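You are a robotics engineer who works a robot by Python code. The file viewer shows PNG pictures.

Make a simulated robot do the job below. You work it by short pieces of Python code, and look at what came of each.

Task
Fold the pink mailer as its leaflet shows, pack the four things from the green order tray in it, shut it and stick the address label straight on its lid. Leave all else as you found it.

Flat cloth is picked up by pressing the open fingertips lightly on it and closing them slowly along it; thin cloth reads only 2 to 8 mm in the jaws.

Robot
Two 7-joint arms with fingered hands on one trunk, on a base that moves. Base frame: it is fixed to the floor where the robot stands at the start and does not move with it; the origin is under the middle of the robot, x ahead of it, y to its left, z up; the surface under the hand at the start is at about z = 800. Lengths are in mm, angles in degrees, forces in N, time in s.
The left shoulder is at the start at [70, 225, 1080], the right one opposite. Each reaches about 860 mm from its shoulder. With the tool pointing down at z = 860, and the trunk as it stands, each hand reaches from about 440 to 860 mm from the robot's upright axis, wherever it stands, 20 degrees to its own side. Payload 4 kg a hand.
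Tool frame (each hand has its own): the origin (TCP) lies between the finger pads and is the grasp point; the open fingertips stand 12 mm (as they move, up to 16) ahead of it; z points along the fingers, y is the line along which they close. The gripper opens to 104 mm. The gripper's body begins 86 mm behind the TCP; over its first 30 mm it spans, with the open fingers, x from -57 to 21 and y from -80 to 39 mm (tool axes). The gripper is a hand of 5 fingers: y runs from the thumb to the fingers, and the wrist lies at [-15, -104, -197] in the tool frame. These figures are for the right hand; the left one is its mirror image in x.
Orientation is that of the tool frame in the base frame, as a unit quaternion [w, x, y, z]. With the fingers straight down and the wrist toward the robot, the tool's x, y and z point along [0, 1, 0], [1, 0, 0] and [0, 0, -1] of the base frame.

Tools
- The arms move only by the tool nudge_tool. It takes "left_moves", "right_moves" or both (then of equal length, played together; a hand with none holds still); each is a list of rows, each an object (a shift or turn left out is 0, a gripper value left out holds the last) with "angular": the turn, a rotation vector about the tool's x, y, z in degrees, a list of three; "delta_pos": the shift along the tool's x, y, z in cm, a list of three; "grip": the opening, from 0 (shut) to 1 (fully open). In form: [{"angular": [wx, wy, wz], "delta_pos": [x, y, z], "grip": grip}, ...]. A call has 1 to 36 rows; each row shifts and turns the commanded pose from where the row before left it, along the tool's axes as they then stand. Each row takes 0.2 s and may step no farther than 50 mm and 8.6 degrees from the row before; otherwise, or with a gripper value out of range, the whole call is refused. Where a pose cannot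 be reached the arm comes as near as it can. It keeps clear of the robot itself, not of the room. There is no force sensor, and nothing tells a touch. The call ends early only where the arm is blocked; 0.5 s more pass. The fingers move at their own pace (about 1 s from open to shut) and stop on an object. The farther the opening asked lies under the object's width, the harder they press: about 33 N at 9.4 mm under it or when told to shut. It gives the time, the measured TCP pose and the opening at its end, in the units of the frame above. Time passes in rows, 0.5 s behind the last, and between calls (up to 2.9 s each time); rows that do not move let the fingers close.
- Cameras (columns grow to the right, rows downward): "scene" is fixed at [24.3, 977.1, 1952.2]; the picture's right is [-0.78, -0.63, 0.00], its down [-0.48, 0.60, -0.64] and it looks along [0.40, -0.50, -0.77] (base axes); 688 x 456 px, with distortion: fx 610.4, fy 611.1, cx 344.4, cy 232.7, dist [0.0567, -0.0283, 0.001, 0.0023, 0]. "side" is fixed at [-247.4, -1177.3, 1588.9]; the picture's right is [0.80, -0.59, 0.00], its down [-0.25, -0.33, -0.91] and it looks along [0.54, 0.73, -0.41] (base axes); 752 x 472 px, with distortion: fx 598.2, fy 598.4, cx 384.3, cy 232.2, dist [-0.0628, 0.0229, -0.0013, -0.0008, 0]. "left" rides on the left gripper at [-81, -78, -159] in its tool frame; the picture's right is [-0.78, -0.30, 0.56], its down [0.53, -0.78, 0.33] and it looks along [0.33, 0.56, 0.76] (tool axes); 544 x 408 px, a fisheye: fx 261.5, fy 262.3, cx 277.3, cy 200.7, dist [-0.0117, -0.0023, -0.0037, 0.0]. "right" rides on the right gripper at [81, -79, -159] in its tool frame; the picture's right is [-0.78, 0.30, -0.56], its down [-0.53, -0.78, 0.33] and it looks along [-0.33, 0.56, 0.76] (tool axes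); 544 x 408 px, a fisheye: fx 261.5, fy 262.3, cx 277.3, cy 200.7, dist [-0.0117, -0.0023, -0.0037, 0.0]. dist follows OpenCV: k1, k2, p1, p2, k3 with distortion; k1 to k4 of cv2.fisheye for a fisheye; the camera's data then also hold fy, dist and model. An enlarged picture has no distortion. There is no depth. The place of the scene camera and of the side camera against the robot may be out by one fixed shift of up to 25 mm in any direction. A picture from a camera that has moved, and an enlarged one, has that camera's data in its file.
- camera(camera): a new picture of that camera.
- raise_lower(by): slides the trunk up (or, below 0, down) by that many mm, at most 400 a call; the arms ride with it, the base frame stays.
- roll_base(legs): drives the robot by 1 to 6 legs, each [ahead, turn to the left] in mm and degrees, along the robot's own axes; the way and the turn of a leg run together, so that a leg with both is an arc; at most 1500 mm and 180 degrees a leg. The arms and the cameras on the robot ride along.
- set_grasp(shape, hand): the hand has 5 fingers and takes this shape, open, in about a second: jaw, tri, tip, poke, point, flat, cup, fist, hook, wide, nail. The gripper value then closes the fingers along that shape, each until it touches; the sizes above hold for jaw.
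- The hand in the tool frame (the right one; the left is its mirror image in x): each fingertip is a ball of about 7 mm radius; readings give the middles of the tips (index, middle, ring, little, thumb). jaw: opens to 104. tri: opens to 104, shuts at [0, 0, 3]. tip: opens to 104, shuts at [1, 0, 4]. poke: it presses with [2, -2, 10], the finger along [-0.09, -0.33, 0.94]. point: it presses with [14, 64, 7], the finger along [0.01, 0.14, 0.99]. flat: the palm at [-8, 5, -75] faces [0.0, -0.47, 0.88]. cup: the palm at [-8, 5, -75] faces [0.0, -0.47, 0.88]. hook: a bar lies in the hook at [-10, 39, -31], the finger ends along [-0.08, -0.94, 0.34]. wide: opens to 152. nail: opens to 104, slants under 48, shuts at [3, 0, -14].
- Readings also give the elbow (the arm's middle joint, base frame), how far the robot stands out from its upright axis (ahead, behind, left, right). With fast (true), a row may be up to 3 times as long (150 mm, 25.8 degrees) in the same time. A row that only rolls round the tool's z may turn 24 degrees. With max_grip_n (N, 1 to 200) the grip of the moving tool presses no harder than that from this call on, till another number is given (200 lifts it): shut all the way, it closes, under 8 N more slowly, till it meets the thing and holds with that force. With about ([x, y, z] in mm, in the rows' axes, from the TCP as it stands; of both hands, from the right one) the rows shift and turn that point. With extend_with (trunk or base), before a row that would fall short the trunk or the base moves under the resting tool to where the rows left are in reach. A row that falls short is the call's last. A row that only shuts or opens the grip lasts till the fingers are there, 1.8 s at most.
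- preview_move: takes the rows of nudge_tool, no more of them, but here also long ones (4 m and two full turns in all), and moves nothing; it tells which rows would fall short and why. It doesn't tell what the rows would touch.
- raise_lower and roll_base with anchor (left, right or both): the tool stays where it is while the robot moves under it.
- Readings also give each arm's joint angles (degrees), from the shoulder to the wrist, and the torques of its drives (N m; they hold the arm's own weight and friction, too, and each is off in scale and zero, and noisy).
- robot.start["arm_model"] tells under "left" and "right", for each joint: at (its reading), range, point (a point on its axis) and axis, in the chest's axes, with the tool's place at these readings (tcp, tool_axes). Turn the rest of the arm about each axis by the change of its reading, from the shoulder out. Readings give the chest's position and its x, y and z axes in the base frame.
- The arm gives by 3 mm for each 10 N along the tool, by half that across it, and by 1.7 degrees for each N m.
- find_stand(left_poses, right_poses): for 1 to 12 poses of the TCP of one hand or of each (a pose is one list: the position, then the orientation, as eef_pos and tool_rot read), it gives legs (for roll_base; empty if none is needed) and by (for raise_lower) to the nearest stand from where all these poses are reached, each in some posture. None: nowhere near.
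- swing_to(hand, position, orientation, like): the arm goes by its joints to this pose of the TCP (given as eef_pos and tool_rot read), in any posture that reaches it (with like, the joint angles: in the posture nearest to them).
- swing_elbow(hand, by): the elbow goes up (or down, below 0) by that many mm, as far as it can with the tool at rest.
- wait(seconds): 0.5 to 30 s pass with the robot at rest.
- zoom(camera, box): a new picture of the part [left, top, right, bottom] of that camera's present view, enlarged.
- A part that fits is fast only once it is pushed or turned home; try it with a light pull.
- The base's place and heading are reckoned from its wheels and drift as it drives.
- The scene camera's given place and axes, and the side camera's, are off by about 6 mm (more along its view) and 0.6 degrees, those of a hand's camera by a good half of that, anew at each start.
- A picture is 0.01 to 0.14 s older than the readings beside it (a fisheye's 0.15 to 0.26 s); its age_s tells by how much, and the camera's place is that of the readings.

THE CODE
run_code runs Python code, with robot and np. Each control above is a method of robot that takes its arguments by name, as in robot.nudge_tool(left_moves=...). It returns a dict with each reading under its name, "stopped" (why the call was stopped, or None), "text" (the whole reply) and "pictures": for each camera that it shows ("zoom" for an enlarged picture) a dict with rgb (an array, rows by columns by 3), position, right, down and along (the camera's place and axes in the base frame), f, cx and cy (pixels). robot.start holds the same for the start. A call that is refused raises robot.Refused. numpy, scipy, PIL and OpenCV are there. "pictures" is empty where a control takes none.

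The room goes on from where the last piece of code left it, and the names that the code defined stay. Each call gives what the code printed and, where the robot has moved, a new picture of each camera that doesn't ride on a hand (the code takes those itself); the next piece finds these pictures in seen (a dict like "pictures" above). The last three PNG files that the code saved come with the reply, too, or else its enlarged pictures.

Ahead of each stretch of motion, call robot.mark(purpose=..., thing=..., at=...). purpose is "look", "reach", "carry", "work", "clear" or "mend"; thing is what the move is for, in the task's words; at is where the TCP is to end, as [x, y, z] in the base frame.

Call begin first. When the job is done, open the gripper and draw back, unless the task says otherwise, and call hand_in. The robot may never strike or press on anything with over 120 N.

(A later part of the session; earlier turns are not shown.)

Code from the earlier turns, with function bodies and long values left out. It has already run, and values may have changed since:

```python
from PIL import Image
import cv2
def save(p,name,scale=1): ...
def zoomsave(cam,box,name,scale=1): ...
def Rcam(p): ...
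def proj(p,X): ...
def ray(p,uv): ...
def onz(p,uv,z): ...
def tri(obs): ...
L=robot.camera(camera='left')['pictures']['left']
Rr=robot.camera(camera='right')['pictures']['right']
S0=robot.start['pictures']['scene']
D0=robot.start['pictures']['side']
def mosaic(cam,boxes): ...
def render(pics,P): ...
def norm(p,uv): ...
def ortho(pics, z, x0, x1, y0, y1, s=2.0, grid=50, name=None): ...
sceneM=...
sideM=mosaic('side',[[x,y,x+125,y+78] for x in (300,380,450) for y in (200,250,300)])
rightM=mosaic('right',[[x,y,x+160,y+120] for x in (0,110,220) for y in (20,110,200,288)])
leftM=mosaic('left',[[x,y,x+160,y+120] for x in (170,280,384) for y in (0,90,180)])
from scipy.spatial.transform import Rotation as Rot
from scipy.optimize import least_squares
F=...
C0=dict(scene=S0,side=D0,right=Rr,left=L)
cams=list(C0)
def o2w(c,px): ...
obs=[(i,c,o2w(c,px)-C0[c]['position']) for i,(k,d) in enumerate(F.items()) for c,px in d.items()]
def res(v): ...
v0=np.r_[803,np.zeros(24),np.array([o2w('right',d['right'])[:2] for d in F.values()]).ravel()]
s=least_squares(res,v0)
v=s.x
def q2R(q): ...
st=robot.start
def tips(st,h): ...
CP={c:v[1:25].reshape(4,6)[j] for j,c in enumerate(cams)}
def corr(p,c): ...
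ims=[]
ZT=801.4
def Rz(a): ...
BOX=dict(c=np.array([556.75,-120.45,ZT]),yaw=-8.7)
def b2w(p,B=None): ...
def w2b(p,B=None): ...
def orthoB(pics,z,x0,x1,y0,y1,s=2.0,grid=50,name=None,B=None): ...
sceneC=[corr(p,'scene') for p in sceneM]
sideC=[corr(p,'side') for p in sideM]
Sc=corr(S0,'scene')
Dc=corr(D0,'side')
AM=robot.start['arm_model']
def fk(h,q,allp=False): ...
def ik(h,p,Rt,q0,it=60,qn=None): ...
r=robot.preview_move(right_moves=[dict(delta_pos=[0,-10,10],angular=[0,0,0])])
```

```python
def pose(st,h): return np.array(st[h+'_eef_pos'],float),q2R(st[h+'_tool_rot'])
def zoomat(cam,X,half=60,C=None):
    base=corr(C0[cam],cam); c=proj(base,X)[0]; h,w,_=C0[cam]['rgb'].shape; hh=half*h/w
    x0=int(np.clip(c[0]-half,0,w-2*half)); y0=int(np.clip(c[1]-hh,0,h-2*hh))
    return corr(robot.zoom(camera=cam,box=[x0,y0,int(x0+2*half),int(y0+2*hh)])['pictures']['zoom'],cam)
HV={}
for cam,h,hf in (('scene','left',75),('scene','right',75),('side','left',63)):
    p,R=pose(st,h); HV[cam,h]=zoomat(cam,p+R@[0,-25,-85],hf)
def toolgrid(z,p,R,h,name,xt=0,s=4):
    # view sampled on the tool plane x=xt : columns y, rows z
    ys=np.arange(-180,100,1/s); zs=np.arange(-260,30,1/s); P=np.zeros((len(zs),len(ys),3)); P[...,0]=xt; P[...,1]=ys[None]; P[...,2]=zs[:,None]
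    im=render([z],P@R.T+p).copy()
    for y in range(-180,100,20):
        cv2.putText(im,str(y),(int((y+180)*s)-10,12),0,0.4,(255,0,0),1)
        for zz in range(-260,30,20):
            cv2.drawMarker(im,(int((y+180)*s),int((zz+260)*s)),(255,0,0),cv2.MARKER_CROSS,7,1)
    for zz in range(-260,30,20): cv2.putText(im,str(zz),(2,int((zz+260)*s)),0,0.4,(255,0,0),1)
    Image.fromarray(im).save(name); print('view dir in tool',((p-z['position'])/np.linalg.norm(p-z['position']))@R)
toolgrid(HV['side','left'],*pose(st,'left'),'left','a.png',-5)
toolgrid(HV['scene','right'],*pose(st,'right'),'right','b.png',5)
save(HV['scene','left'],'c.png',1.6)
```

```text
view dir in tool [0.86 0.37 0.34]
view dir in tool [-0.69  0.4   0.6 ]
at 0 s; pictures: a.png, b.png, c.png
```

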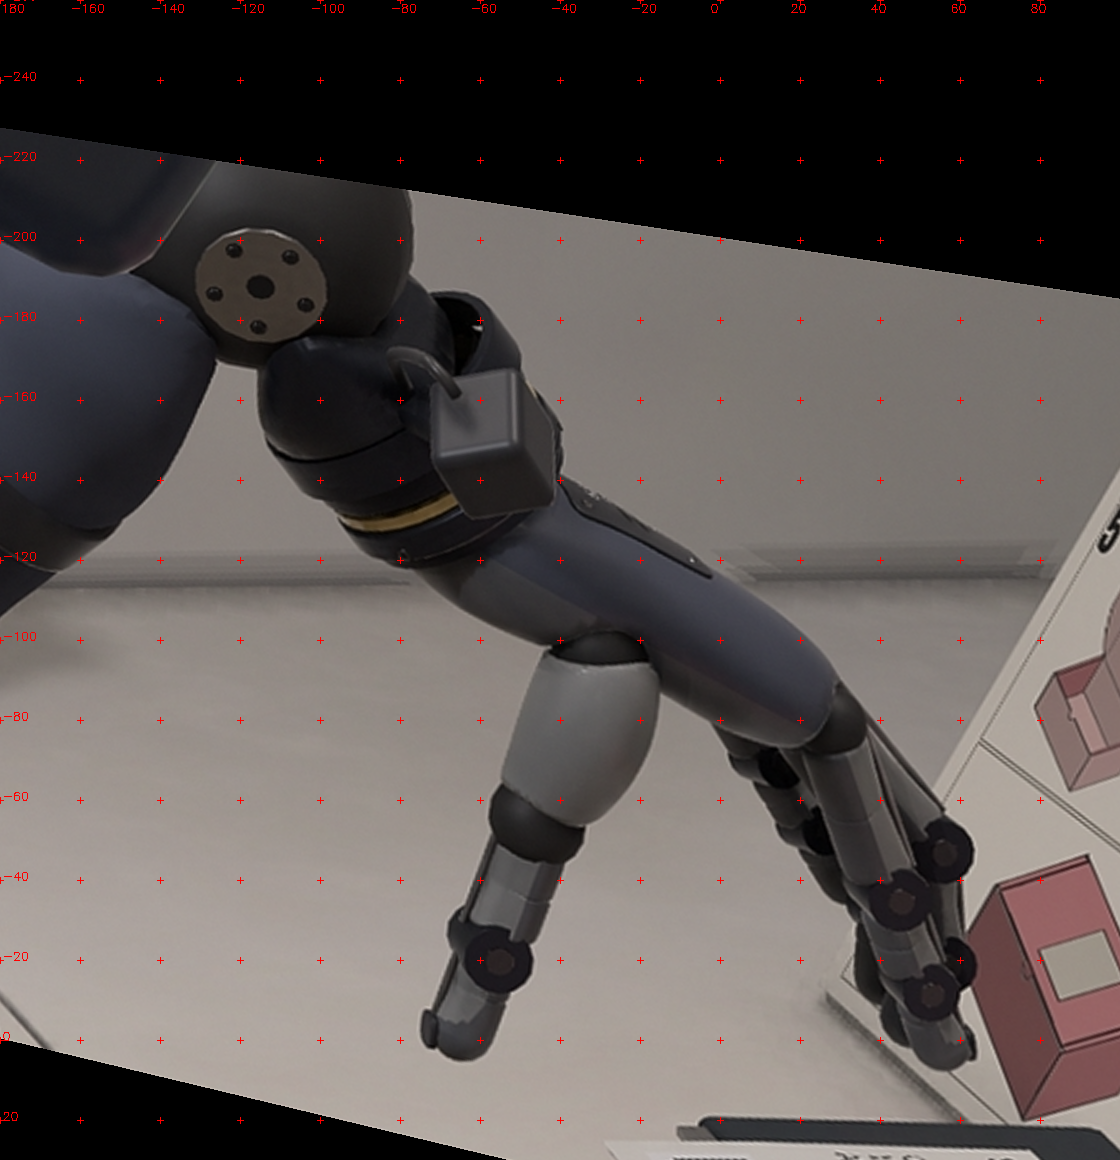

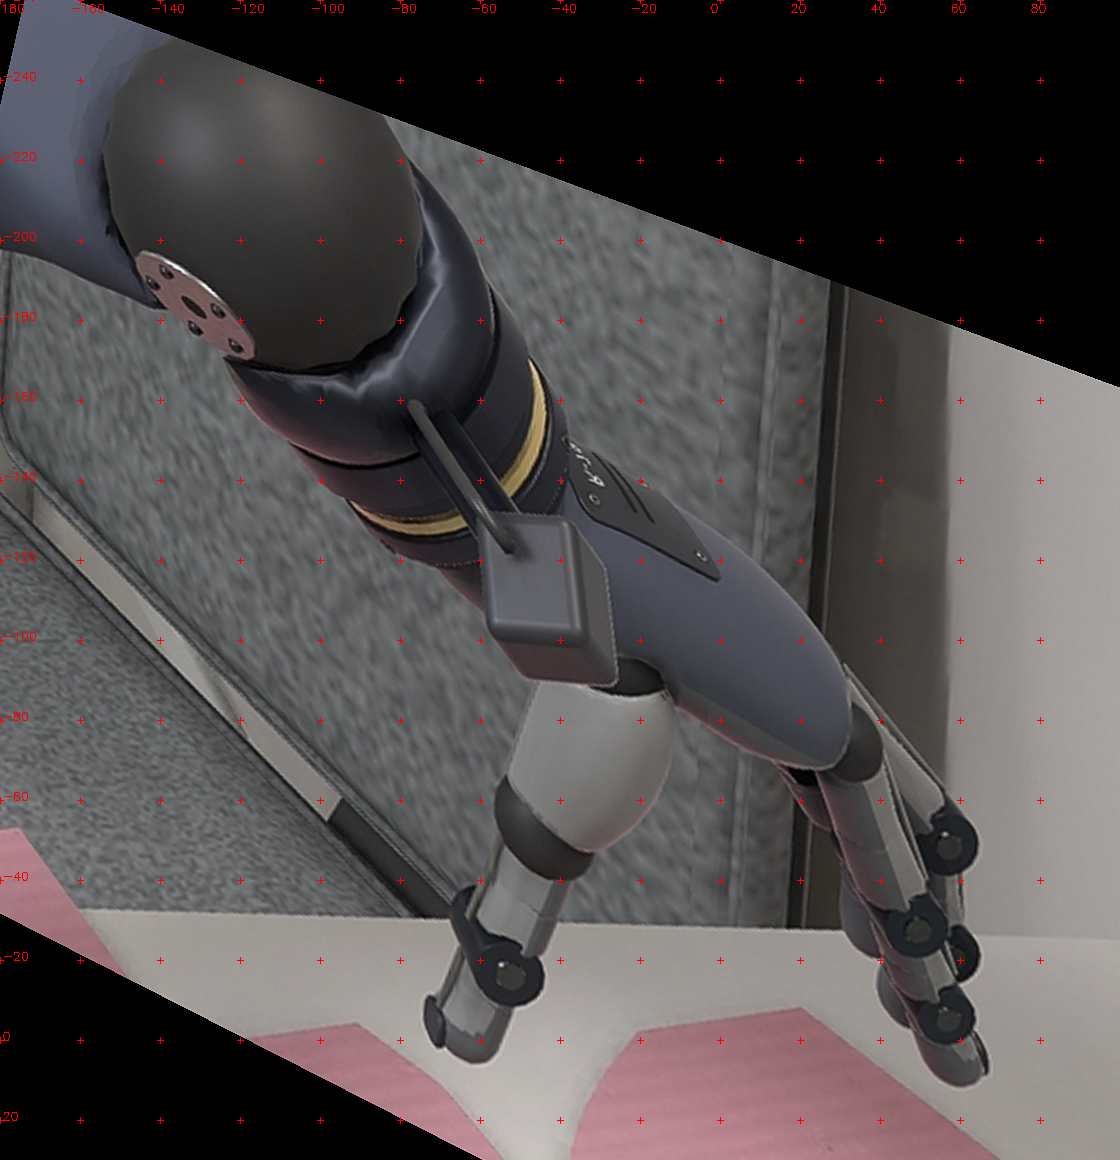

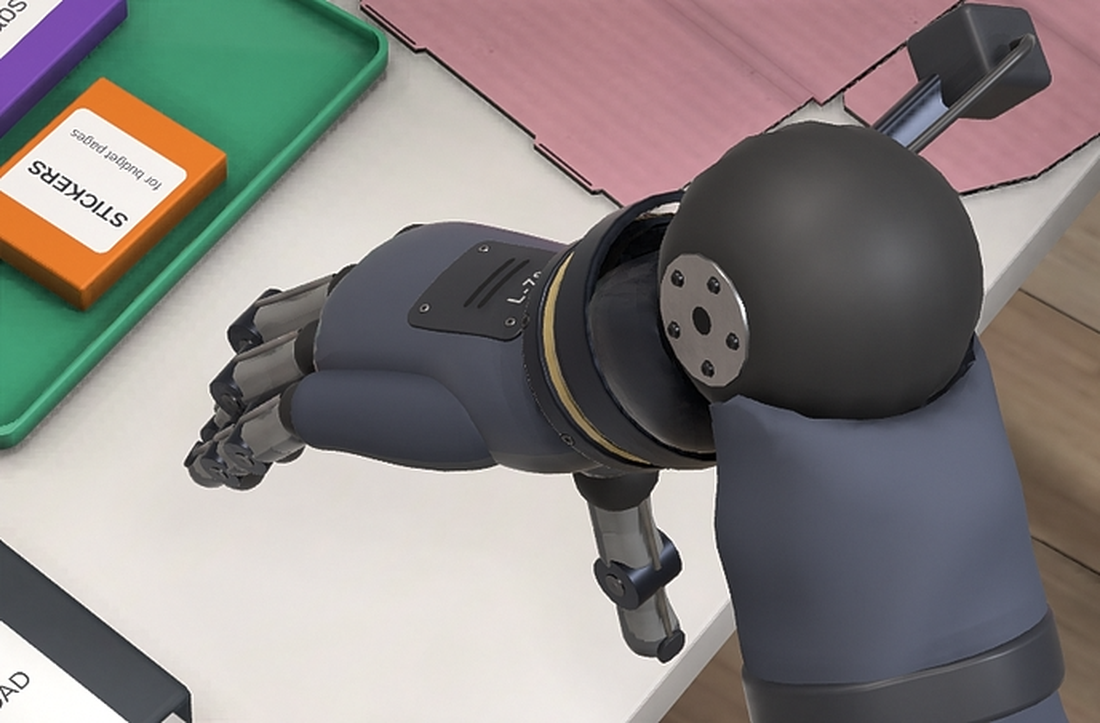

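```python
lib=r'''
import numpy as np, cv2
from PIL import Image
from scipy.spatial.transform import Rotation as Rot, Slerp
def Rx(a): return Rot.from_euler('x',a,degrees=True).as_matrix()
def Ry(a): return Rot.from_euler('y',a,degrees=True).as_matrix()
def unit(v): v=np.array(v,float); return v/np.linalg.norm(v)
R_DOWN=np.array([[0,1,0],[1,0,0],[0,0,-1.]]).T
def hand_R(yaw=0,pitch=90,roll=0,lean=0):
    # pitch: tool z below the horizontal; yaw about world z; roll about tool z; lean about tool y
    return Rz(yaw)@Ry(pitch-90)@R_DOWN@Ry(lean)@Rz(roll)
OPEN=dict(th=[(0,-27,-92,13),(0,-32,-73,17),(0,-44,-53,12),(0,-53,-20,9),(0,-60,2,7.5)],
 ix=[(10,29,-78,9),(8,47,-36,9),(7,54,-14,8),(6,58,3.5,7)],md=[(-10,33,-82,9),(-10,60,-48,9),(-11,62,-20,8),(-11,59,4,7)],
 rg=[(-29,28,-82,9),(-29,55,-48,9),(-28,60,-21,8),(-28,60,0,7)],lt=[(-46,20,-82,9),(-45,44,-58,9),(-44,52,-37,8),(-43,57,-19,7)])
SHUT=dict(th=[(0,-27,-92,13),(0,-27,-72,17),(0,-28,-50,12),(0,-20,-17,9),(0,-8,3,7.5)],
 ix=[(10,29,-78,9),(8,31,-32,9),(7,19,-10,8),(6,7,4,7)],md=[(-10,33,-82,9),(-10,42,-40,9),(-11,25,-14,8),(-11,7,4,7)],
 rg=[(-29,28,-82,9),(-29,38,-41,9),(-28,24,-16,8),(-27,8,0,7)],lt=[(-46,20,-82,9),(-45,30,-49,9),(-43,22,-27,8),(-42,10,-12,7)])
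def chain(pts,step=6):
    pts=np.array(pts,float); out=[pts[0]]
    for a,b in zip(pts[:-1],pts[1:]):
        n=max(1,int(np.linalg.norm(a[:3]-b[:3])/step)); out+=[a+(b-a)*(i+1)/n for i in range(n)]
    return out
def tipl(h,f,g):
    t=np.array(SHUT[f][-1][:3])*(1-g)+np.array(OPEN[f][-1][:3])*g
    return t*[(-1 if h=='left' else 1),1,1]
def hand_sph(h,g):
    S=[];N=[]
    for f in OPEN:
        c=chain(np.array(SHUT[f],float)*(1-g)+np.array(OPEN[f],float)*g); S+=c; N+=[f]*(len(c)-2)+[f+'T']*2
    for x in(-43,-26,-9,7):
        c=chain([(x*.7-5,-52,-122,16),(x,-15,-103,14),(x,18,-87,13)],10); S+=c; N+=['palm']*len(c)
    c=chain([(-15,-66,-145,32),(-15,-82,-167,37),(-15,-104,-197,39)],14); S+=c; N+=['wrist']*len(c)
    c=chain([(20,-85,-165,10),(70,-82,-165,10)],12)+[np.array((85,-85,-168,23.))]; S+=c; N+=['cam']*len(c)
    S=np.array(S,float)
    if h=='left': S[:,0]*=-1
    return S,np.array(N)
def hand_w(h,p,R,g):
    S,N=hand_sph(h,g); return np.c_[S[:,:3]@R.T+p,S[:,3]],N
A0=dict(f=0,b=0,efl=0,efr=0,ebl=0,ebr=0,ol=0,orr=0,il=0,ir=0,lid=0,wl=0,wr=0,tk=0)
def panels(A,B):
    # each panel: name -> (origin, axes[u along hinge, v away from hinge, n inner normal], polygon)
    A={**A0,**A}; out={}; RB=Rz(B['yaw']); o=B['c']+np.array([0,0,1.5])
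    out['base']=(o,RB,np.array([(-81,-125.5),(81,-125.5),(81,125.5),(-81,125.5)],float))
    def child(name,par,org,v,ang,poly):
        po,pR,_=out[par]; v=np.array([v[0],v[1],0.]); n=np.array([0,0,1.]); u=np.cross(v,n)
        R=pR@np.c_[u,v,n]@Rx(ang); out[name]=(po+pR@np.array([org[0],org[1],0.]),R,np.array(poly,float))
    rect=lambda w,h:[(-w,0),(w,0),(w,h),(-w,h)]
    child('f','base',(-81,0),(-1,0),A['f'],rect(122.5,78.5)); child('b','base',(81,0),(1,0),A['b'],rect(122.5,79))
    ear=[(4,0),(76,0),(73,52),(61,77.5),(8,77.5),(4,73)]
    mir=lambda P,s:[(s*a,b) for a,b in P]
    # for the front wall u = +Y', for the back wall u = -Y'
    child('efl','f',(122.5,0),(1,0),A['efl'],mir(ear,-1)); child('efr','f',(-122.5,0),(-1,0),A['efr'],mir(ear,1))
    child('ebr','b',(122.5,0),(1,0),A['ebr'],mir(ear,-1)); child('ebl','b',(-122.5,0),(-1,0),A['ebl'],mir(ear,1))
    child('lid','b',(0,79),(0,1),A['lid'],rect(114.5,159))
    wing=[(2,0),(152,0),(129,69),(68,69),(33,49),(16,34),(6,19)]
    child('wr','lid',(114.5,0),(1,0),A['wr'],mir(wing,-1)); child('wl','lid',(-114.5,0),(-1,0),A['wl'],mir(wing,1))
    child('tk','lid',(0,159),(0,1),A['tk'],[(-110,0),(110,0),(110,52),(103,66),(90,72),(-90,72),(-103,66),(-110,52)])
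    for s,n,k in((1,'l','ol'),(-1,'r','orr')):
        child('o'+n,'base',(0,s*125.5),(0,s),A[k],rect(83,78.5))
        child('br'+n,'o'+n,(0,78.5),(0,1),A['i'+n]/2,rect(79,6.5))
        child('i'+n,'br'+n,(0,6.5),(0,1),A['i'+n]/2,[(-79,0),(79,0),(76,76.5),(-76,76.5)])
    return out
def pverts(P): o,R,poly=P; return o+poly@R[:,:2].T
def ppt(P,u,v,n=0): o,R,_=P; return o+R@np.array([u,v,n],float)
def pdist(P,S):
    o,R,poly=P; L=(S[:,:3]-o)@R; a=poly; b=np.roll(poly,-1,0); e=b-a
    d=L[:,None,:2]-a[None]; t=np.clip((d*e).sum(-1)/(e*e).sum(-1),0,1); dd=np.linalg.norm(d-t[...,None]*e,axis=-1).min(1)
    cr=e[None,:,0]*d[...,1]-e[None,:,1]*d[...,0]; ins=(cr>=0).all(1)|(cr<=0).all(1); dd[ins]=0
    return np.hypot(dd,L[:,2])-S[:,3]-1.5
TAB_O=np.array([437,-387.4]); TAB_YAW=2.1
def tdist(S):
    L=(S[:,:3]-np.r_[TAB_O,ZT])@Rz(TAB_YAW)
    def bx(lo,hi):
        d=np.maximum(lo-L,L-hi); return np.linalg.norm(np.maximum(d,0),axis=1)+np.minimum(d.max(1),0)
    return np.minimum(bx(np.array([0,0,-26]),np.array([620,2000,0])),bx(np.array([10,10,-800]),np.array([52,52,-26])))-S[:,3]
def clear(S,N,PN,thr=10,skip=()):
    out=[]
    for k,P in list(PN.items())+[('table',None)]:
        if k in skip: continue
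        d=tdist(S) if k=='table' else pdist(P,S); i=d.argmin()
        if d[i]<thr: out.append('%s:%s %.0f'%(k,N[i],d[i]))
    return out
def hh(S1,N1,S2,N2):
    d=np.linalg.norm(S1[:,None,:3]-S2[None,:,:3],axis=-1)-S1[:,None,3]-S2[None,:,3]; i,j=np.unravel_index(d.argmin(),d.shape); return '%.0f(%s-%s)'%(d[i,j],N1[i],N2[j])
def overlay(z,PN=None,hands=(),name=None,scale=1.6,only=None):
    im=cv2.resize(z['rgb'],None,fx=scale,fy=scale,interpolation=cv2.INTER_CUBIC)
    def px(X): return np.round(((proj(z,X)+.5)*scale-.5)*16).astype(np.int32)
    if PN:
        for k,P in PN.items():
            if only and k not in only: continue
            V=pverts(P); V=np.array([a+(b-a)*t for a,b in zip(V,np.roll(V,-1,0)) for t in np.linspace(0,1,6)])
            cv2.polylines(im,[px(V)],True,(0,255,255),1,cv2.LINE_AA,4)
    for S in hands:
        for s,u in zip(S,px(S[:,:3])):
            cv2.circle(im,(int(u[0]),int(u[1])),int(16*scale*s[3]*z['f']/((s[:3]-z['position'])@z['along'])),(255,255,0),1,cv2.LINE_AA,4)
    if name: Image.fromarray(im).save(name)
    return im
def interp(W,step=35,rot=6.5,n=None):
    # W: list of (p,R,g); straight pieces
    out=[]
    for (p0,R0,g0),(p1,R1,g1) in zip(W[:-1],W[1:]):
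        rv=Rot.from_matrix(R0.T@R1).as_rotvec()
        k=n or max(1,int(np.ceil(max(np.linalg.norm(p1-p0)/step,np.degrees(np.linalg.norm(rv))/rot)-1e-6)))
        out+=[(p0+(p1-p0)*(i+1)/k,R0@Rot.from_rotvec(rv*(i+1)/k).as_matrix(),g0+(g1-g0)*(i+1)/k) for i in range(k)]
    return out
def smooth(W,step=38,rot=7,n=None,rad=40,ease=True):
    # flowing path through rounded corners, eased at both ends
    D=[W[0]]; 
    for a,b in zip(W[:-1],W[1:]): D+=interp([a,b],step=2*step/38,rot=2*rot/38)
    P=np.array([d[0] for d in D]); G=np.array([d[2] for d in D]); Q=Rot.from_matrix([d[1] for d in D]).as_quat()
    for i in range(1,len(Q)):
        if Q[i]@Q[i-1]<0: Q[i]*=-1
    X=np.c_[P,Q,G]; Y=X.copy(); w=int(rad/2)
    for i in range(len(X)):
        k=min(w,i,len(X)-1-i); Y[i]=X[i-k:i+k+1].mean(0)
    Rs=Rot.from_quat(Y[:,3:7]); ds=np.maximum(np.linalg.norm(np.diff(Y[:,:3],axis=0),axis=1)/step,np.degrees((Rs[:-1].inv()*Rs[1:]).magnitude())/rot)+1e-6
    s=np.r_[0,np.cumsum(ds)]; m=n or int(np.ceil(s[-1]))+(2 if ease else 0)
    v=np.ones(m)
    if ease and m>=4: v[0]=.5; v[-1]=.3; v[-2]=.7
    t=np.cumsum(v)/v.sum()*s[-1]
    Z=np.array([np.interp(t,s,Y[:,j]) for j in range(8)]).T
    return [(z[:3],Rot.from_quat(z[3:7]).as_matrix(),float(z[7])) for z in Z]
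def to_rows(c,path):
    rows=[]; p,R,g=c
    for p1,R1,g1 in path:
        rows.append(dict(delta_pos=[float(x) for x in R.T@(p1-p)/10],angular=[float(x) for x in np.degrees(Rot.from_matrix(R.T@R1).as_rotvec())],grip=float(np.clip(g1,0,1)))); p,R=p1,R1
    return rows
'''
exec(lib)
CMD={h:(*pose(st,h),1.0) for h in('left','right')}
LAST=dict(st); LOG=[]
def chest(): return np.array(LAST['chest position'],float),np.array(LAST['chest axes'],float).T
def track(h,path,q=None,verbose=False):
    c,Rc=chest(); q=np.array(LAST[h+'_joint angles'] if q is None else q,float); out=[]
    for p,R,g in path:
        q,e,er=ik(h,Rc.T@(p-c),Rc.T@R,q,it=30); pts=fk(h,q,True)[2]@Rc.T+c; out.append((q.copy(),e,er,pts[3],pts[5]))
    return out
def pad(paths):
    n=max(len(v) for v in paths.values()); return {h:list(v)+[v[-1]]*(n-len(v)) for h,v in paths.items()}
def preview(**paths):
    paths=pad(paths); r=robot.preview_move(**{h+'_moves':to_rows(CMD[h],v) for h,v in paths.items()}); print('\n'.join(l for l in r['text'].split('\n') if 'fingertips' not in l)); return r
def report(r,hs=('left','right')):
    for h in hs:
        p,R=pose(r,h); c=CMD[h]
        print(h,'at',p.round(1),'err',(p-c[0]).round(1),'rot err',np.degrees(Rot.from_matrix(R@c[1].T).as_rotvec()).round(1),'open',r[h+'_gripper_width'],'q',np.round(r[h+'_joint angles']),'elbow',np.round(r[h+'_elbow']))
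def go(kw={},**paths):
    global LAST
    paths=pad(paths); n=len(next(iter(paths.values())))
    for i in range(0,n,36):
        part={h:v[i:i+36] for h,v in paths.items()}
        r=robot.nudge_tool(**{h+'_moves':to_rows(CMD[h],v) for h,v in part.items()},**kw); LAST=r; LOG.append(r)
        for h,v in part.items(): CMD[h]=v[-1]
        if r['stopped']: print('STOPPED',r['stopped']); print(r['text']); break
    print('t',r['time'],'rows',n,'chest',r['chest position']); report(r); return r
def BR(R,B=None): return Rz((B or BOX)['yaw'])@R
def at_tip(h,f,g,X,R): return (np.array(X,float)-R@tipl(h,f,g),R,g)
# ---- plan: left hand holds the floor, right thumb scoops the front wall
gL=0.58
RL=BR(hand_R(yaw=-90))
holdL=(b2w([-3,68,3+7+3.7]),RL,gL)
gR=0.55
def front_pose(a,yc=-75,r=63,off=9.0):
    ar=np.radians(a); X=np.array([-81-r*np.cos(ar)-off*np.sin(ar),yc,1.5+r*np.sin(ar)-off*np.cos(ar)])
    R=BR(hand_R(yaw=15,pitch=np.interp(a,[-20,0,130],[33,33,88]))); return at_tip('right','th',gR,b2w(X),R)
SL,NL=hand_w('left',*holdL)
print('L',clear(SL,NL,panels(dict(f=125),BOX),20))
for a in (-14,-8,0,15,30,50,70,90,110,125):
    P=front_pose(a); S,N=hand_w('right',*P); print(a,P[0].round(),clear(S,N,panels(dict(f=max(a,0)),BOX),15),hh(S,N,SL,NL))
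```

```text
L ['base:mdT -0', 'f:ix 14', 'ol:thT 13', 'table:mdT 3']
-14 [ 425. -171.  811.] ['f:th -1', 'table:thT 15'] 111(ixT-ix)
-8 [ 423. -171.  817.] ['f:th -4'] 112(ixT-ix)
0 [ 421. -171.  826.] ['f:th -8'] 113(ixT-ix)
15 [ 424. -170.  840.] ['f:th -6'] 109(ixT-ix)
30 [ 431. -171.  854.] ['f:th -4'] 102(ixT-ix)
50 [ 447. -172.  869.] ['f:th -1'] 92(ixT-ix)
70 [ 467. -174.  878.] ['f:thT 0'] 78(ixT-md)
90 [ 490. -177.  880.] ['f:thT -0'] 64(ixT-md)
110 [ 514. -180.  874.] ['f:thT -0'] 53(ixT-md)
125 [ 530. -183.  865.] ['f:thT 0'] 51(ixT-md)
at 0 s; pictures: none, as the robot has not moved
```

```python
def shift(P,d=(0,0,0),t=(0,0,0),g=None): return (P[0]+np.array(d,float)+P[1]@np.array(t,float),P[1],P[2] if g is None else g)
def check(PN=None,thr=12,every=1,**paths):
    paths=pad(paths); n=len(next(iter(paths.values())))
    full={h:paths.get(h,[CMD[h]]*n) for h in('left','right')}
    T={h:track(h,paths[h]) for h in paths}
    for i in range(n):
        if i%every and i!=n-1: continue
        H={h:hand_w(h,*full[h][i]) for h in full}; pn=PN(i) if callable(PN) else PN
        s='%2d hh %s'%(i,hh(*H['left'],*H['right']))
        for h in paths:
            q,e,er,el,wr=T[h][i]; s+=' | %s %s %s q%s%s'%(h[0],full[h][i][0].round().astype(int),clear(*H[h],pn or {},thr),q.round().astype(int),' IKERR %.0f %.0f'%(e,er) if e>1 or er>1 else '')
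        print(s)
F0=front_pose(-19)
pre=shift(F0,t=(0,0,-12),d=BR(np.eye(3))@[-28,0,-8])
mid=(np.array([400,-175,900.]),BR(hand_R(yaw=15,pitch=45)),gR)
pR=smooth([CMD['right'],mid,pre,F0],n=18,rad=24)
pL=smooth([CMD['left'],shift(holdL,(0,20,70)),shift(holdL,(0,0,6))],n=18,rad=30)
check(panels({},BOX),left=pL,right=pR)
r=preview(left=pL,right=pR)
r=preview(right=pR+[front_pose(a) for a in range(-10,126,10)])
```

```text
0 hh 283(cam-cam) | l [434 384 963] [] q[ 13  71  16 126  72 -92  26] | r [ 600  -50 1057] [] q[ 108   24  -84   90 -109   87 -114]
 1 hh 261(cam-cam) | l [443 355 957] [] q[ 19  76   4 126  76 -83  26] | r [ 582  -61 1043] [] q[ 110   29  -88  100 -112   84 -108]
 2 hh 241(cam-cam) | l [452 326 952] [] q[ 33  76 -13 125  78 -80  23] | r [ 564  -72 1029] [] q[ 111   33  -92  109 -116   81 -102]
 3 hh 224(cam-cam) | l [461 297 947] [] q[ 41  70 -20 125  77 -82  19] | r [ 547  -83 1015] [] q[ 112   37  -95  118 -121   80  -96]
 4 hh 212(cam-cam) | l [470 268 941] [] q[ 46  65 -25 123  77 -83  15] | r [ 529  -94 1001] [] q[ 112   40  -98  125 -127   80  -91]
 5 hh 205(cam-cam) | l [479 239 936] [] q[ 50  61 -31 121  78 -83  11] | r [ 511 -105  987] [] q[ 111   43 -101  132 -135   81  -86]
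 6 hh 204(cam-cam) | l [488 210 930] [] q[ 54  57 -36 118  78 -82   7] | r [ 493 -117  973] [] q[ 109   46 -104  139 -143   83  -82]
 7 hh 209(cam-cam) | l [497 181 925] [] q[ 58  52 -40 115  79 -81   2] | r [ 475 -128  959] [] q[ 107   49 -107  143 -153   85  -79] IKERR 14 2
 8 hh 221(cam-cam) | l [506 152 920] [] q[ 60  48 -45 111  80 -80  -3] | r [ 458 -139  945] [] q[ 107   51 -114  143 -163   87  -75] IKERR 52 8
 9 hh 213(ix-ixT) | l [515 123 914] [] q[ 63  43 -48 107  82 -80  -8] | r [ 440 -150  931] [] q[ 125   41 -144  143 -163   90  -52] IKERR 91 18
10 hh 203(ix-ixT) | l [524  94 909] [] q[ 66  38 -52 102  84 -79 -14] | r [ 422 -161  917] [] q[ 128   30 -146  143 -163   98  -35] IKERR 100 21
11 hh 196(ix-ixT) | l [533  65 903] [] q[ 68  33 -55  96  86 -79 -21] | r [ 406 -171  901] [] q[ 127    8 -146  143 -163  113  -10] IKERR 135 23
12 hh 183(ix-ixT) | l [542  36 898] [] q[ 70  28 -58  90  89 -79 -28] | r [ 398 -174  878] [] q[ 119  -11 -146  143 -163  114    6] IKERR 162 24
13 hh 168(ix-ixT) | l [551   7 893] [] q[ 72  22 -60  82  91 -79 -36] | r [ 395 -172  853] [] q[ 112  -22 -146  143 -157  114   19] IKERR 184 32
14 hh 158(ixT-ixT) | l [560 -22 884] [] q[ 74  16 -62  74  94 -80 -44] | r [ 392 -170  828] ['f:thT 7'] q[ 104  -22 -146  143 -154  114   22] IKERR 180 39
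15 hh 140(ix-ixT) | l [564 -42 855] [] q[ 73  13 -65  69  94 -78 -49] | r [ 402 -170  807] [] q[ 100  -22 -146  143 -155  114   22] IKERR 195 44
16 hh 119(ix-ixT) | l [564 -50 831] [] q[ 71  12 -66  67  93 -76 -50] | r [ 420 -171  806] ['f:th 6'] q[ 101  -22 -146  143 -161  114   17] IKERR 220 44
17 hh 110(ix-ixT) | l [564 -53 821] ['base:mdT 6', 'table:mdT 9'] q[ 71  11 -67  67  93 -75 -51] | r [ 427 -172  806] ['f:th 1'] q[ 102  -22 -146  143 -163  114   16] IKERR 227 43
right hand would fall short: row 8, 9, 10, 11, 12, 13, 14, 15, 16 (row 8: joint 4 at its end (1 is at the shoulder); short by 5.0 mm and 1.0 degrees; another posture of the arm reaches the last pose; with extend_with the robot looks for a place from which the rows are in reach)
right hand would fall short: row 8, 9, 10, 11, 12, 13, 14, 15 (row 8: joint 4 at its end (1 is at the shoulder); short by 5.0 mm and 1.0 degrees; another posture of the arm reaches the last pose; with extend_with the robot looks for a place from which the rows are in reach)
at 0 s; pictures: scene, side
```

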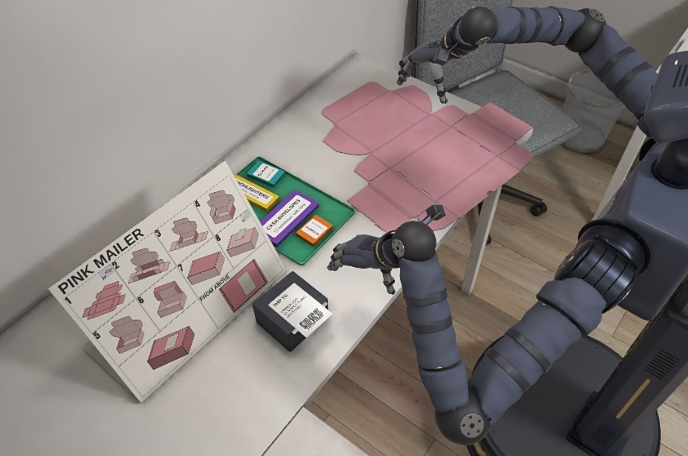

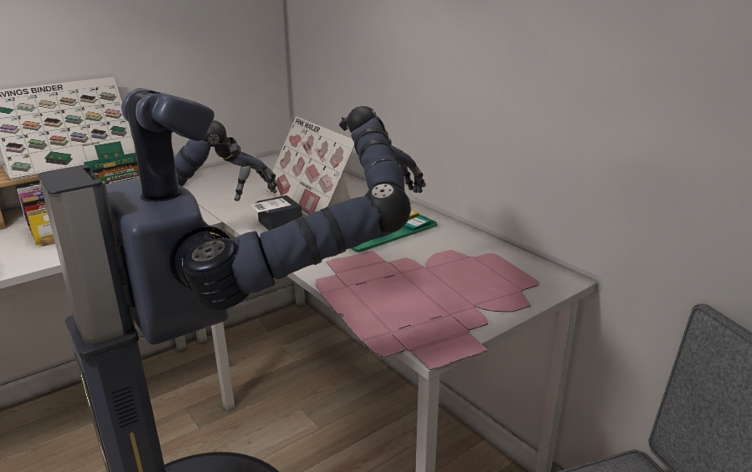

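```python
def front_pose(a,yc=-92,r=63,off=9.0):
    ar=np.radians(a); X=np.array([-81-r*np.cos(ar)-off*np.sin(ar),yc,1.5+r*np.sin(ar)-off*np.cos(ar)])
    R=BR(hand_R(yaw=np.interp(a,[0,60,130],[42,42,28]),pitch=np.interp(a,[-20,0,130],[30,30,88]))); return at_tip('right','th',gR,b2w(X),R)
def wristd(h,P):
    c,Rc=chest(); s=1 if h=='left' else -1; w=P[0]+P[1]@[15*s,-104.4,-197.2]; return np.linalg.norm(w-(c+Rc@[69.8,225*s,0]))
for a in (-22,-14,-8,0,15,30,50,70,90,110,125):
    P=front_pose(a); S,N=hand_w('right',*P); print(a,P[0].round(),clear(S,N,panels(dict(f=max(a,0)),BOX),15),hh(S,N,SL,NL),wristd('right',P).round())
F0=front_pose(-20)
pre=shift(F0,d=BR(np.eye(3))@[-32,-14,4])
mid=(np.array([470,-185,905.]),BR(hand_R(yaw=42,pitch=45)),gR)
mid2=(np.array([395,-195,862.]),BR(hand_R(yaw=42,pitch=30)),gR)
pR=smooth([CMD['right'],mid,mid2,pre,F0],n=18,rad=20)
print([wristd('right',P).round() for P in pR])
check(panels({},BOX),right=pR)
r=preview(left=pL,right=pR)
r=preview(right=pR+[front_pose(a) for a in range(-10,126,10)])
```

```text
-22 [ 422. -182.  804.] ['f:th -2', 'efr:th 0', 'table:thT 14'] 121(ixT-ix) 332.0
-14 [ 418. -181.  812.] ['f:th -4', 'efr:th 0'] 123(ixT-ix) 324.0
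-8 [ 416. -181.  818.] ['f:th -6', 'efr:th 1'] 125(mdT-ix) 317.0
0 [ 414. -181.  827.] ['f:th -10', 'efr:th 4'] 126(mdT-ix) 309.0
15 [ 417. -179.  841.] ['f:th -9', 'efr:th 6'] 120(mdT-ix) 280.0
30 [ 424. -177.  855.] ['f:th -7', 'efr:th 8'] 113(ixT-ix) 260.0
50 [ 439. -177.  870.] ['f:th -3', 'efr:th 12'] 99(ixT-ix) 250.0
70 [ 460. -179.  879.] ['f:thT 0'] 83(ixT-ix) 259.0
90 [ 484. -182.  881.] ['f:thT 0'] 67(ixT-md) 282.0
110 [ 508. -187.  875.] ['f:thT -0'] 54(ixT-md) 319.0
125 [ 525. -191.  865.] ['f:thT 0'] 51(ixT-md) 351.0
[np.float64(480.0), np.float64(443.0), np.float64(407.0), np.float64(373.0), np.float64(341.0), np.float64(314.0), np.float64(291.0), np.float64(275.0), np.float64(265.0), np.float64(263.0), np.float64(266.0), np.float64(265.0), np.float64(266.0), np.float64(275.0), np.float64(293.0), np.float64(314.0), np.float64(326.0), np.float64(330.0)]
 0 hh 294(cam-cam) | r [ 602  -51 1056] [] q[ 107   24  -84   90 -109   86 -115]
 1 hh 295(cam-cam) | r [ 589  -64 1042] [] q[ 108   30  -87  100 -112   80 -112]
 2 hh 303(cam-cam) | r [ 576  -77 1027] [] q[ 107   36  -89  109 -116   75 -110]
 3 hh 315(cam-cam) | r [ 563  -90 1012] [] q[ 106   42  -91  116 -122   70 -108]
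 4 hh 333(cam-cam) | r [ 550 -103  997] [] q[ 104   48  -92  123 -129   66 -106]
 5 hh 354(cam-cam) | r [ 538 -116  982] [] q[ 100   54  -92  129 -137   61 -106]
 6 hh 380(cam-cam) | r [ 525 -130  968] [] q[  94   61  -91  133 -145   55 -106]
 7 hh 408(cam-cam) | r [ 512 -143  953] [] q[  84   67  -87  137 -154   49 -107]
 8 hh 438(cam-cam) | r [ 499 -156  938] [] q[  64   72  -72  139 -163   41 -110]
 9 hh 470(cam-cam) | r [ 486 -169  923] [] q[  23   71  -35  139 -163   33 -123]
10 hh 500(cam-ix) | r [ 471 -181  908] [] q[  -4   64  -10  138 -156   24 -142]
11 hh 507(cam-ix) | r [ 449 -188  893] [] q[ -20   57    0  139 -153   14 -154]
12 hh 513(cam-ix) | r [ 425 -191  879] [] q[ -31   53    4  138 -154    4 -160]
13 hh 520(cam-ix) | r [ 402 -194  864] [] q[ -38   50    4  137 -156   -7 -164]
14 hh 530(cam-ix) | r [ 391 -193  838] ['f:thT -3', 'efr:thT 8'] q[ -40   48    1  133 -158  -14 -167]
15 hh 539(cam-ix) | r [ 395 -189  812] ['f:th 11'] q[ -37   47   -4  129 -159  -17 -168]
16 hh 538(cam-ix) | r [ 413 -184  807] ['f:th 3', 'efr:th 5'] q[ -32   46   -7  126 -159  -15 -168]
17 hh 538(cam-ix) | r [ 421 -182  806] ['f:th -2', 'efr:th 0'] q[ -29   46   -9  125 -158  -14 -168]
every row is in reach
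every row is in reach
at 0 s; pictures: scene, side
```

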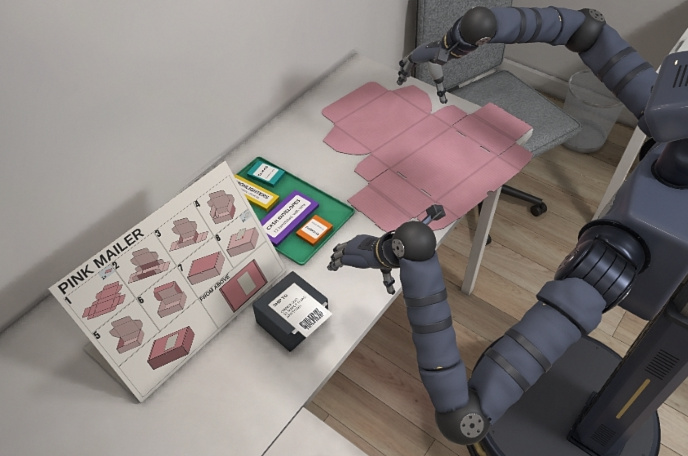

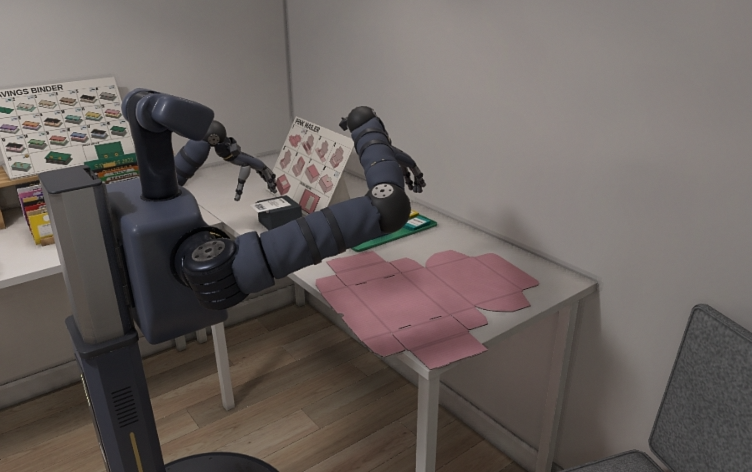

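```python
def wrap(a): return (np.array(a)+180)%360-180
def manifold(h,P,cz=None,cx=0):
    c,Rc=chest(); c=c.copy(); c[0]+=cx
    if cz: c[2]=cz
    p=Rc.T@(P[0]-c); Rt=Rc.T@P[1]
    def polish(q,n):
        for k in range(n):
            pp,RR,pts,axs=fk(h,q,True); e=np.r_[p-pp,200*Rot.from_matrix(Rt@RR.T).as_rotvec()]
            J=np.vstack([np.cross(axs,pp-pts).T,200*axs.T])
            if np.linalg.norm(e)<0.05: break
            dq=J.T@np.linalg.solve(J@J.T+9*np.eye(6),e); q=q+np.degrees(dq*min(1,.3/np.abs(dq).max()))
        return q,J,np.linalg.norm(e),pts
    q,J,e,pts=polish(np.array([40,40,-20,100,20,-50,20.]),150)
    if e>1: return None
    out=[]; d0=None
    for k in range(150):
        d=np.linalg.svd(J)[2][-1]
        if d0 is not None and d@d0<0: d=-d
        d0=d; q,J,e,pts=polish(q+6*d,5); out.append((wrap(q),pts[3]@Rc.T+c))
    return out
def branches(h,P,**k):
    M=manifold(h,P,**k)
    if M is None: return 'unreachable'
    rg=np.array(AM[h]['range']); res={}
    for q,el in M:
        for qq in (q,wrap(np.r_[q[:4],q[4]+180,-q[5],q[6]+180])):
            m=np.minimum(qq-rg[:,0],rg[:,1]-qq); m=np.delete(m,3).min(); key=('pos' if qq[5]>0 else 'neg')
            if abs(el[1])<230 and el[0]<250: continue
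            if key not in res or m>res[key][0]: res[key]=(round(m),qq.round().astype(int),el.round().astype(int))
    return ' ; '.join('%s m%d q%s el%s'%(k,*v) for k,v in sorted(res.items()))
BA=dict(c=np.array([510,-240,ZT]),yaw=-15); BB=dict(c=np.array([490,-20,ZT]),yaw=2)
tests={'front0':front_pose(0),'front50':front_pose(50),'front125':front_pose(125),
'back0':(b2w([144,-125,10],BA),BR(hand_R(yaw=90,pitch=0,roll=-135),BA),.5),
'back0b':(b2w([144,-125,10],BA),BR(hand_R(yaw=90,pitch=0,roll=135),BA),.5),
'back90':(b2w([60,-120,64],BA),BR(hand_R(yaw=90,pitch=25,roll=90),BA),.5),
'hold':(b2w([0,-60,14],BA),BR(hand_R(yaw=90),BA),.5),
'holdB':(b2w([0,-60,14],BB),BR(hand_R(yaw=90),BB),.5),
'side0':(b2w([-50,-200,10],BB),BR(hand_R(yaw=30,pitch=30),BB),.5),
'roll':(b2w([0,-125,100],BB),BR(hand_R(yaw=90),BB),.5)}
for k,P in tests.items(): print(k,'y',P[1][:,1].round(1),wristd('right',P).round(),branches('right',P))
```

```text
front0 y [0.4 0.3 0.9] 309.0 neg m36 q[-30  16  11 130 105 -31 -81] el[ -72 -318  796] ; pos m70 q[  7  77 -60 130  83  43 -37] el[  91 -543  989]
front50 y [0.7 0.4 0.6] 250.0 neg m69 q[  4  78 -30 141  -3 -25  70] el[  92 -547 1003] ; pos m23 q[  -6    2   18  141 -128   75  149] el[  57 -246  750]
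front125 y [0.9 0.3 0.1] 351.0 neg m57 q[ 85  61 -89 121  56 -58  49] el[ 247 -505 1064] ; pos m41 q[  97   60 -104  121 -123   53 -127] el[ 250 -503 1099]
back0 y [-0.7  0.2 -0.7] 698.0 unreachable
back0b y [ 0.7 -0.2 -0.7] 574.0 neg m51 q[ 28  49 -13  60 112 -64  50] el[ 189 -473  896] ; pos m44 q[  27   43   -1   60  -80   70 -128] el[ 195 -453  874]
back90 y [ 1.  -0.3  0. ] 459.0 neg m62 q[  0  50  15  96 100 -53  22] el[  88 -481  870] ; pos m28 q[  91   86 -117   96    7   24  144] el[ 111 -554 1072]
hold y [0.3 1.  0. ] 454.0 neg m52 q[ 67  69 -73  97 111 -63 -56] el[ 198 -527 1033] ; pos m51 q[ 85  70 -95  97 -62  57 121] el[ 203 -529 1066]
holdB y [-0.  1.  0.] 448.0 neg m57 q[ 81  42 -90  98 107 -56 -44] el[ 326 -432 1041] ; pos m40 q[  93   41 -106   98  -62   48  132] el[ 332 -427 1088]
side0 y [0.4 0.3 0.9] 350.0 neg m41 q[-25  20  13 121 113 -32 -85] el[ -43 -341  791] ; pos m70 q[  7  77 -56 121  77  42 -24] el[  91 -544  991]
roll y [-0.  1.  0.] 444.0 neg m47 q[ 88  51 -84  99 116 -68 -47] el[ 295 -468 1074] ; pos m44 q[ 100   50 -101   99  -56   61  128] el[ 293 -467 1117]
at 0 s; pictures: none, as the robot has not moved
```

```python
c,Rc=chest()
tgt=(np.array([400,-215,905.]),BR(hand_R(yaw=42,pitch=32)),1.0)
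print(wristd('right',tgt))
M=manifold('right',tgt); rg=np.array(AM['right']['range'])
cands=[]
for q,el in M:
    for qq in (q,wrap(np.r_[q[:4],q[4]+180,-q[5],q[6]+180])):
        m=np.delete(np.minimum(qq-rg[:,0],rg[:,1]-qq),3).min()
        if m>25 and abs(qq[4]+qq[6])<150: cands.append((qq,el,m))
for qq,el,m in cands[::3][:16]: print(qq.round(),el.round(),round(m))
```

```text
252.75365281816497
[-41.  45.  18. 141. -59.   9. 106.] [ -65. -465.  895.] 25
[-40.  44.  18. 141. 117. -10. -70.] [ -66. -460.  890.] 26
[-39.  41.  19. 141. -71.  14. 117.] [ -70. -446.  876.] 27
[-38.  38.  19. 141. 105. -16. -60.] [ -71. -436.  866.] 28
[-35.  32.  21. 141. -81.  23. 124.] [ -73. -409.  844.] 31
[-33.  29.  21. 141.  97. -27. -55.] [ -72. -392.  832.] 33
[-30.  22.  23. 141. -86.  35. 127.] [ -67. -357.  809.] 36
[-29.  18.  25. 141.  92. -39. -53.] [ -63. -338.  798.] 37
[-25.  11.  27. 141. -90.  47. 128.] [ -50. -299.  781.] 34
[-23.   8.  29. 141.  89. -51. -53.] [ -42. -280.  774.] 31
at 0 s; pictures: none, as the robot has not moved
```

```python
tgt=(np.array([400,-240,895.]),BR(hand_R(yaw=42,pitch=32)),1.0)
qT,e,er=ik('right',Rc.T@(tgt[0]-c),Rc.T@tgt[1],[7,77,-60,135,83,30,-37]); print(qT,e,er,wristd('right',tgt))
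q0=np.array(LAST['right_joint angles'])
SL0,NL0=hand_w('left',*CMD['left'])
for t in np.linspace(0,1,11):
    q=q0+(qT-q0)*t; p,R,pts,_=fk('right',q,True); p=Rc@p+c; S,N=hand_w('right',p,Rc@R,1)
    print(round(t,1),p.round(),'minz',(S[:,2]-S[:,3]).min().round(),'minx',(S[:,0]-S[:,3]).min().round(),'elbow',(Rc@pts[3]+c).round(),hh(S,N,SL0,NL0))
```

```text
[  6.18  99.31 -57.05 137.1   83.41  48.94 -22.19] 0.006432851697984362 0.0020886534384056917 271.9689268979501
0.0 [ 608.  -45. 1064.] minz 1053.0 minx 465.0 elbow [ 373. -325. 1166.] 296(cam-cam)
0.1 [542. -38. 987.] minz 947.0 minx 479.0 elbow [ 367. -367. 1112.] 335(cam-cam)
0.2 [470. -34. 954.] minz 891.0 minx 422.0 elbow [ 346. -407. 1063.] 353(thT-cam)
0.3 [410. -39. 959.] minz 886.0 minx 387.0 elbow [ 312. -443. 1023.] 351(thT-cam)
0.4 [376. -54. 982.] minz 901.0 minx 331.0 elbow [ 270. -476.  996.] 366(thT-cam)
0.5 [ 368.  -79. 1008.] minz 909.0 minx 296.0 elbow [ 223. -503.  984.] 369(ixT-cam)
0.6 [ 379. -112. 1022.] minz 853.0 minx 294.0 elbow [ 176. -525.  988.] 380(ixT-cam)
0.7 [ 398. -149. 1017.] minz 822.0 minx 310.0 elbow [ 135. -542. 1005.] 406(ixT-cam)
0.8 [ 414. -184.  990.] minz 822.0 minx 266.0 elbow [ 102. -552. 1036.] 444(ixT-cam)
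0.9 [ 416. -215.  947.] minz 848.0 minx 210.0 elbow [  82. -557. 1074.] 489(ixT-cam)
1.0 [ 400. -240.  895.] minz 836.0 minx 174.0 elbow [  76. -555. 1118.] 539(ixT-cam)
at 0 s; pictures: none, as the robot has not moved
```

```python
for X,yw,pt in (((440,-270,960),42,35),((450,-250,950),45,35),((430,-290,940),42,32),((460,-230,950),50,45)):
    tgt=(np.array(X,float),BR(hand_R(yaw=yw,pitch=pt)),1.0)
    for seed in ([7,77,-60,135,83,30,-37],[0,70,-20,135,40,-10,10]):
        qT,e,er=ik('right',Rc.T@(tgt[0]-c),Rc.T@tgt[1],seed); mz=[]
        for t in np.linspace(0,1,21):
            q=q0+(qT-q0)*t; p,R,pts,_=fk('right',q,True); p=Rc@p+c; S,N=hand_w('right',p,Rc@R,1); mz.append((S[:,2]-S[:,3]).min())
        print(X,qT.round(),round(e,1),wristd('right',tgt).round(),'minz',np.min(mz).round(),'elbow',(Rc@pts[3]+c).round())
```

```text
(440, -270, 960) [ 15. 109. -49. 136.  88.  39.  -7.] 0.0 279.0 minz 881.0 elbow [  58. -543. 1175.]
(440, -270, 960) [-60.  69.  45. 136.  36.   7.  35.] 0.0 279.0 minz 851.0 elbow [ -15. -539. 1014.]
(450, -250, 950) [ 16. 102. -48. 134.  85.  32.  -7.] 0.0 288.0 minz 879.0 elbow [  67. -552. 1138.]
(450, -250, 950) [-50.  72.  34. 134.  42.   8.  27.] 0.0 288.0 minz 854.0 elbow [  11. -544. 1010.]
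(430, -290, 940) [ 11. 109. -54. 132.  80.  48.  -4.] 0.0 297.0 minz 846.0 elbow [  63. -544. 1172.]
(430, -290, 940) [-61.  65.  41. 132.  28.  16.  38.] 0.0 297.0 minz 819.0 elbow [ -36. -530. 1003.]
(460, -230, 950) [ 22.  98. -41. 133.  75.  10.   7.] 0.0 293.0 minz 899.0 elbow [  72. -555. 1115.]
(460, -230, 950) [-57.  83.  45. 133. -37.   4. 115.] 0.0 293.0 minz 857.0 elbow [  55. -556. 1054.]
at 0 s; pictures: none, as the robot has not moved
```

```python
def R2q(R): q=Rot.from_matrix(R).as_quat(); return [float(q[3]),float(q[0]),float(q[1]),float(q[2])]
def mark(purpose,thing,at): robot.mark(purpose=purpose,thing=thing,at=[float(round(x)) for x in at])
tgt=(np.array((460,-230,950.)),BR(hand_R(yaw=50,pitch=45)),1.0)
mark('reach','pink mailer front wall',F0[0])
r=robot.swing_to(hand='right',position=[float(x) for x in tgt[0]],orientation=R2q(tgt[1]),like=[22,98,-41,133,75,10,7])
LAST=r; CMD['right']=tgt; print(r['text']); report(r)
```

```text
time: 4.5
left_eef_pos: [429.0, 398.8, 965.3]
left_tool_rot: [0.0, 0.707, 0.707, 0.0]
left_gripper_width: 103.6
left_shape: jaw
left_fingertips: [[-5.6, 57.4, 3.2], [10.8, 59.4, 4.3], [28.4, 60.5, 0.1], [42.4, 56.1, -18.8], [-0.7, -59.6, 1.9]]
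left_joint angles: [15.9, 62.4, 19.6, 125.8, 66.8, -101.7, 23.6]
left_joint torques: [6.9, 17.71, 3.84, -0.53, -0.31, 0.94, 0.03]
left_elbow: [126.9, 521.0, 946.9]
right_eef_pos: [459.2, -229.4, 949.7]
right_tool_rot: [0.157, 0.383, 0.841, 0.349]
right_gripper_width: 103.6
right_shape: jaw
right_fingertips: [[6.2, 57.5, 3.9], [-11.0, 58.6, 3.8], [-27.9, 59.1, 0.4], [-43.2, 56.8, -19.2], [-0.1, -59.1, 1.5]]
right_joint angles: [25.6, 97.3, -44.5, 132.8, 74.2, 10.2, 7.7]
right_joint torques: [5.53, 10.74, 8.11, 1.19, 0.14, 1.02, 0.43]
right_elbow: [68.5, -554.5, 1114.1]
trunk travel left (down, up): [-575.0, 365.0]
robot x, y, heading: [0.6, 2.4, 0.0]
stands out: [521.0, 270.0, 598.0, 625.0]
chest position: [-0.9, -0.5, 1083.3]
chest axes: [[1.0, 0.0, 0.0], [0.0, 1.0, -0.0001], [0.0, 0.0001, 1.0]]
left at [429.  398.8 965.3] err [ 0.   0.  -0.2] rot err [0. 0. 0.] open 103.6 q [  16.   62.   20.  126.   67. -102.   24.] elbow [127. 521. 947.]
right at [ 459.2 -229.4  949.7] err [-0.8  0.6 -0.3] rot err [ 0.1  0.1 -0.2] open 103.6 q [ 26.  97. -44. 133.  74.  10.   8.] elbow [  68. -554. 1114.]
at 5 s; pictures: scene, side
```

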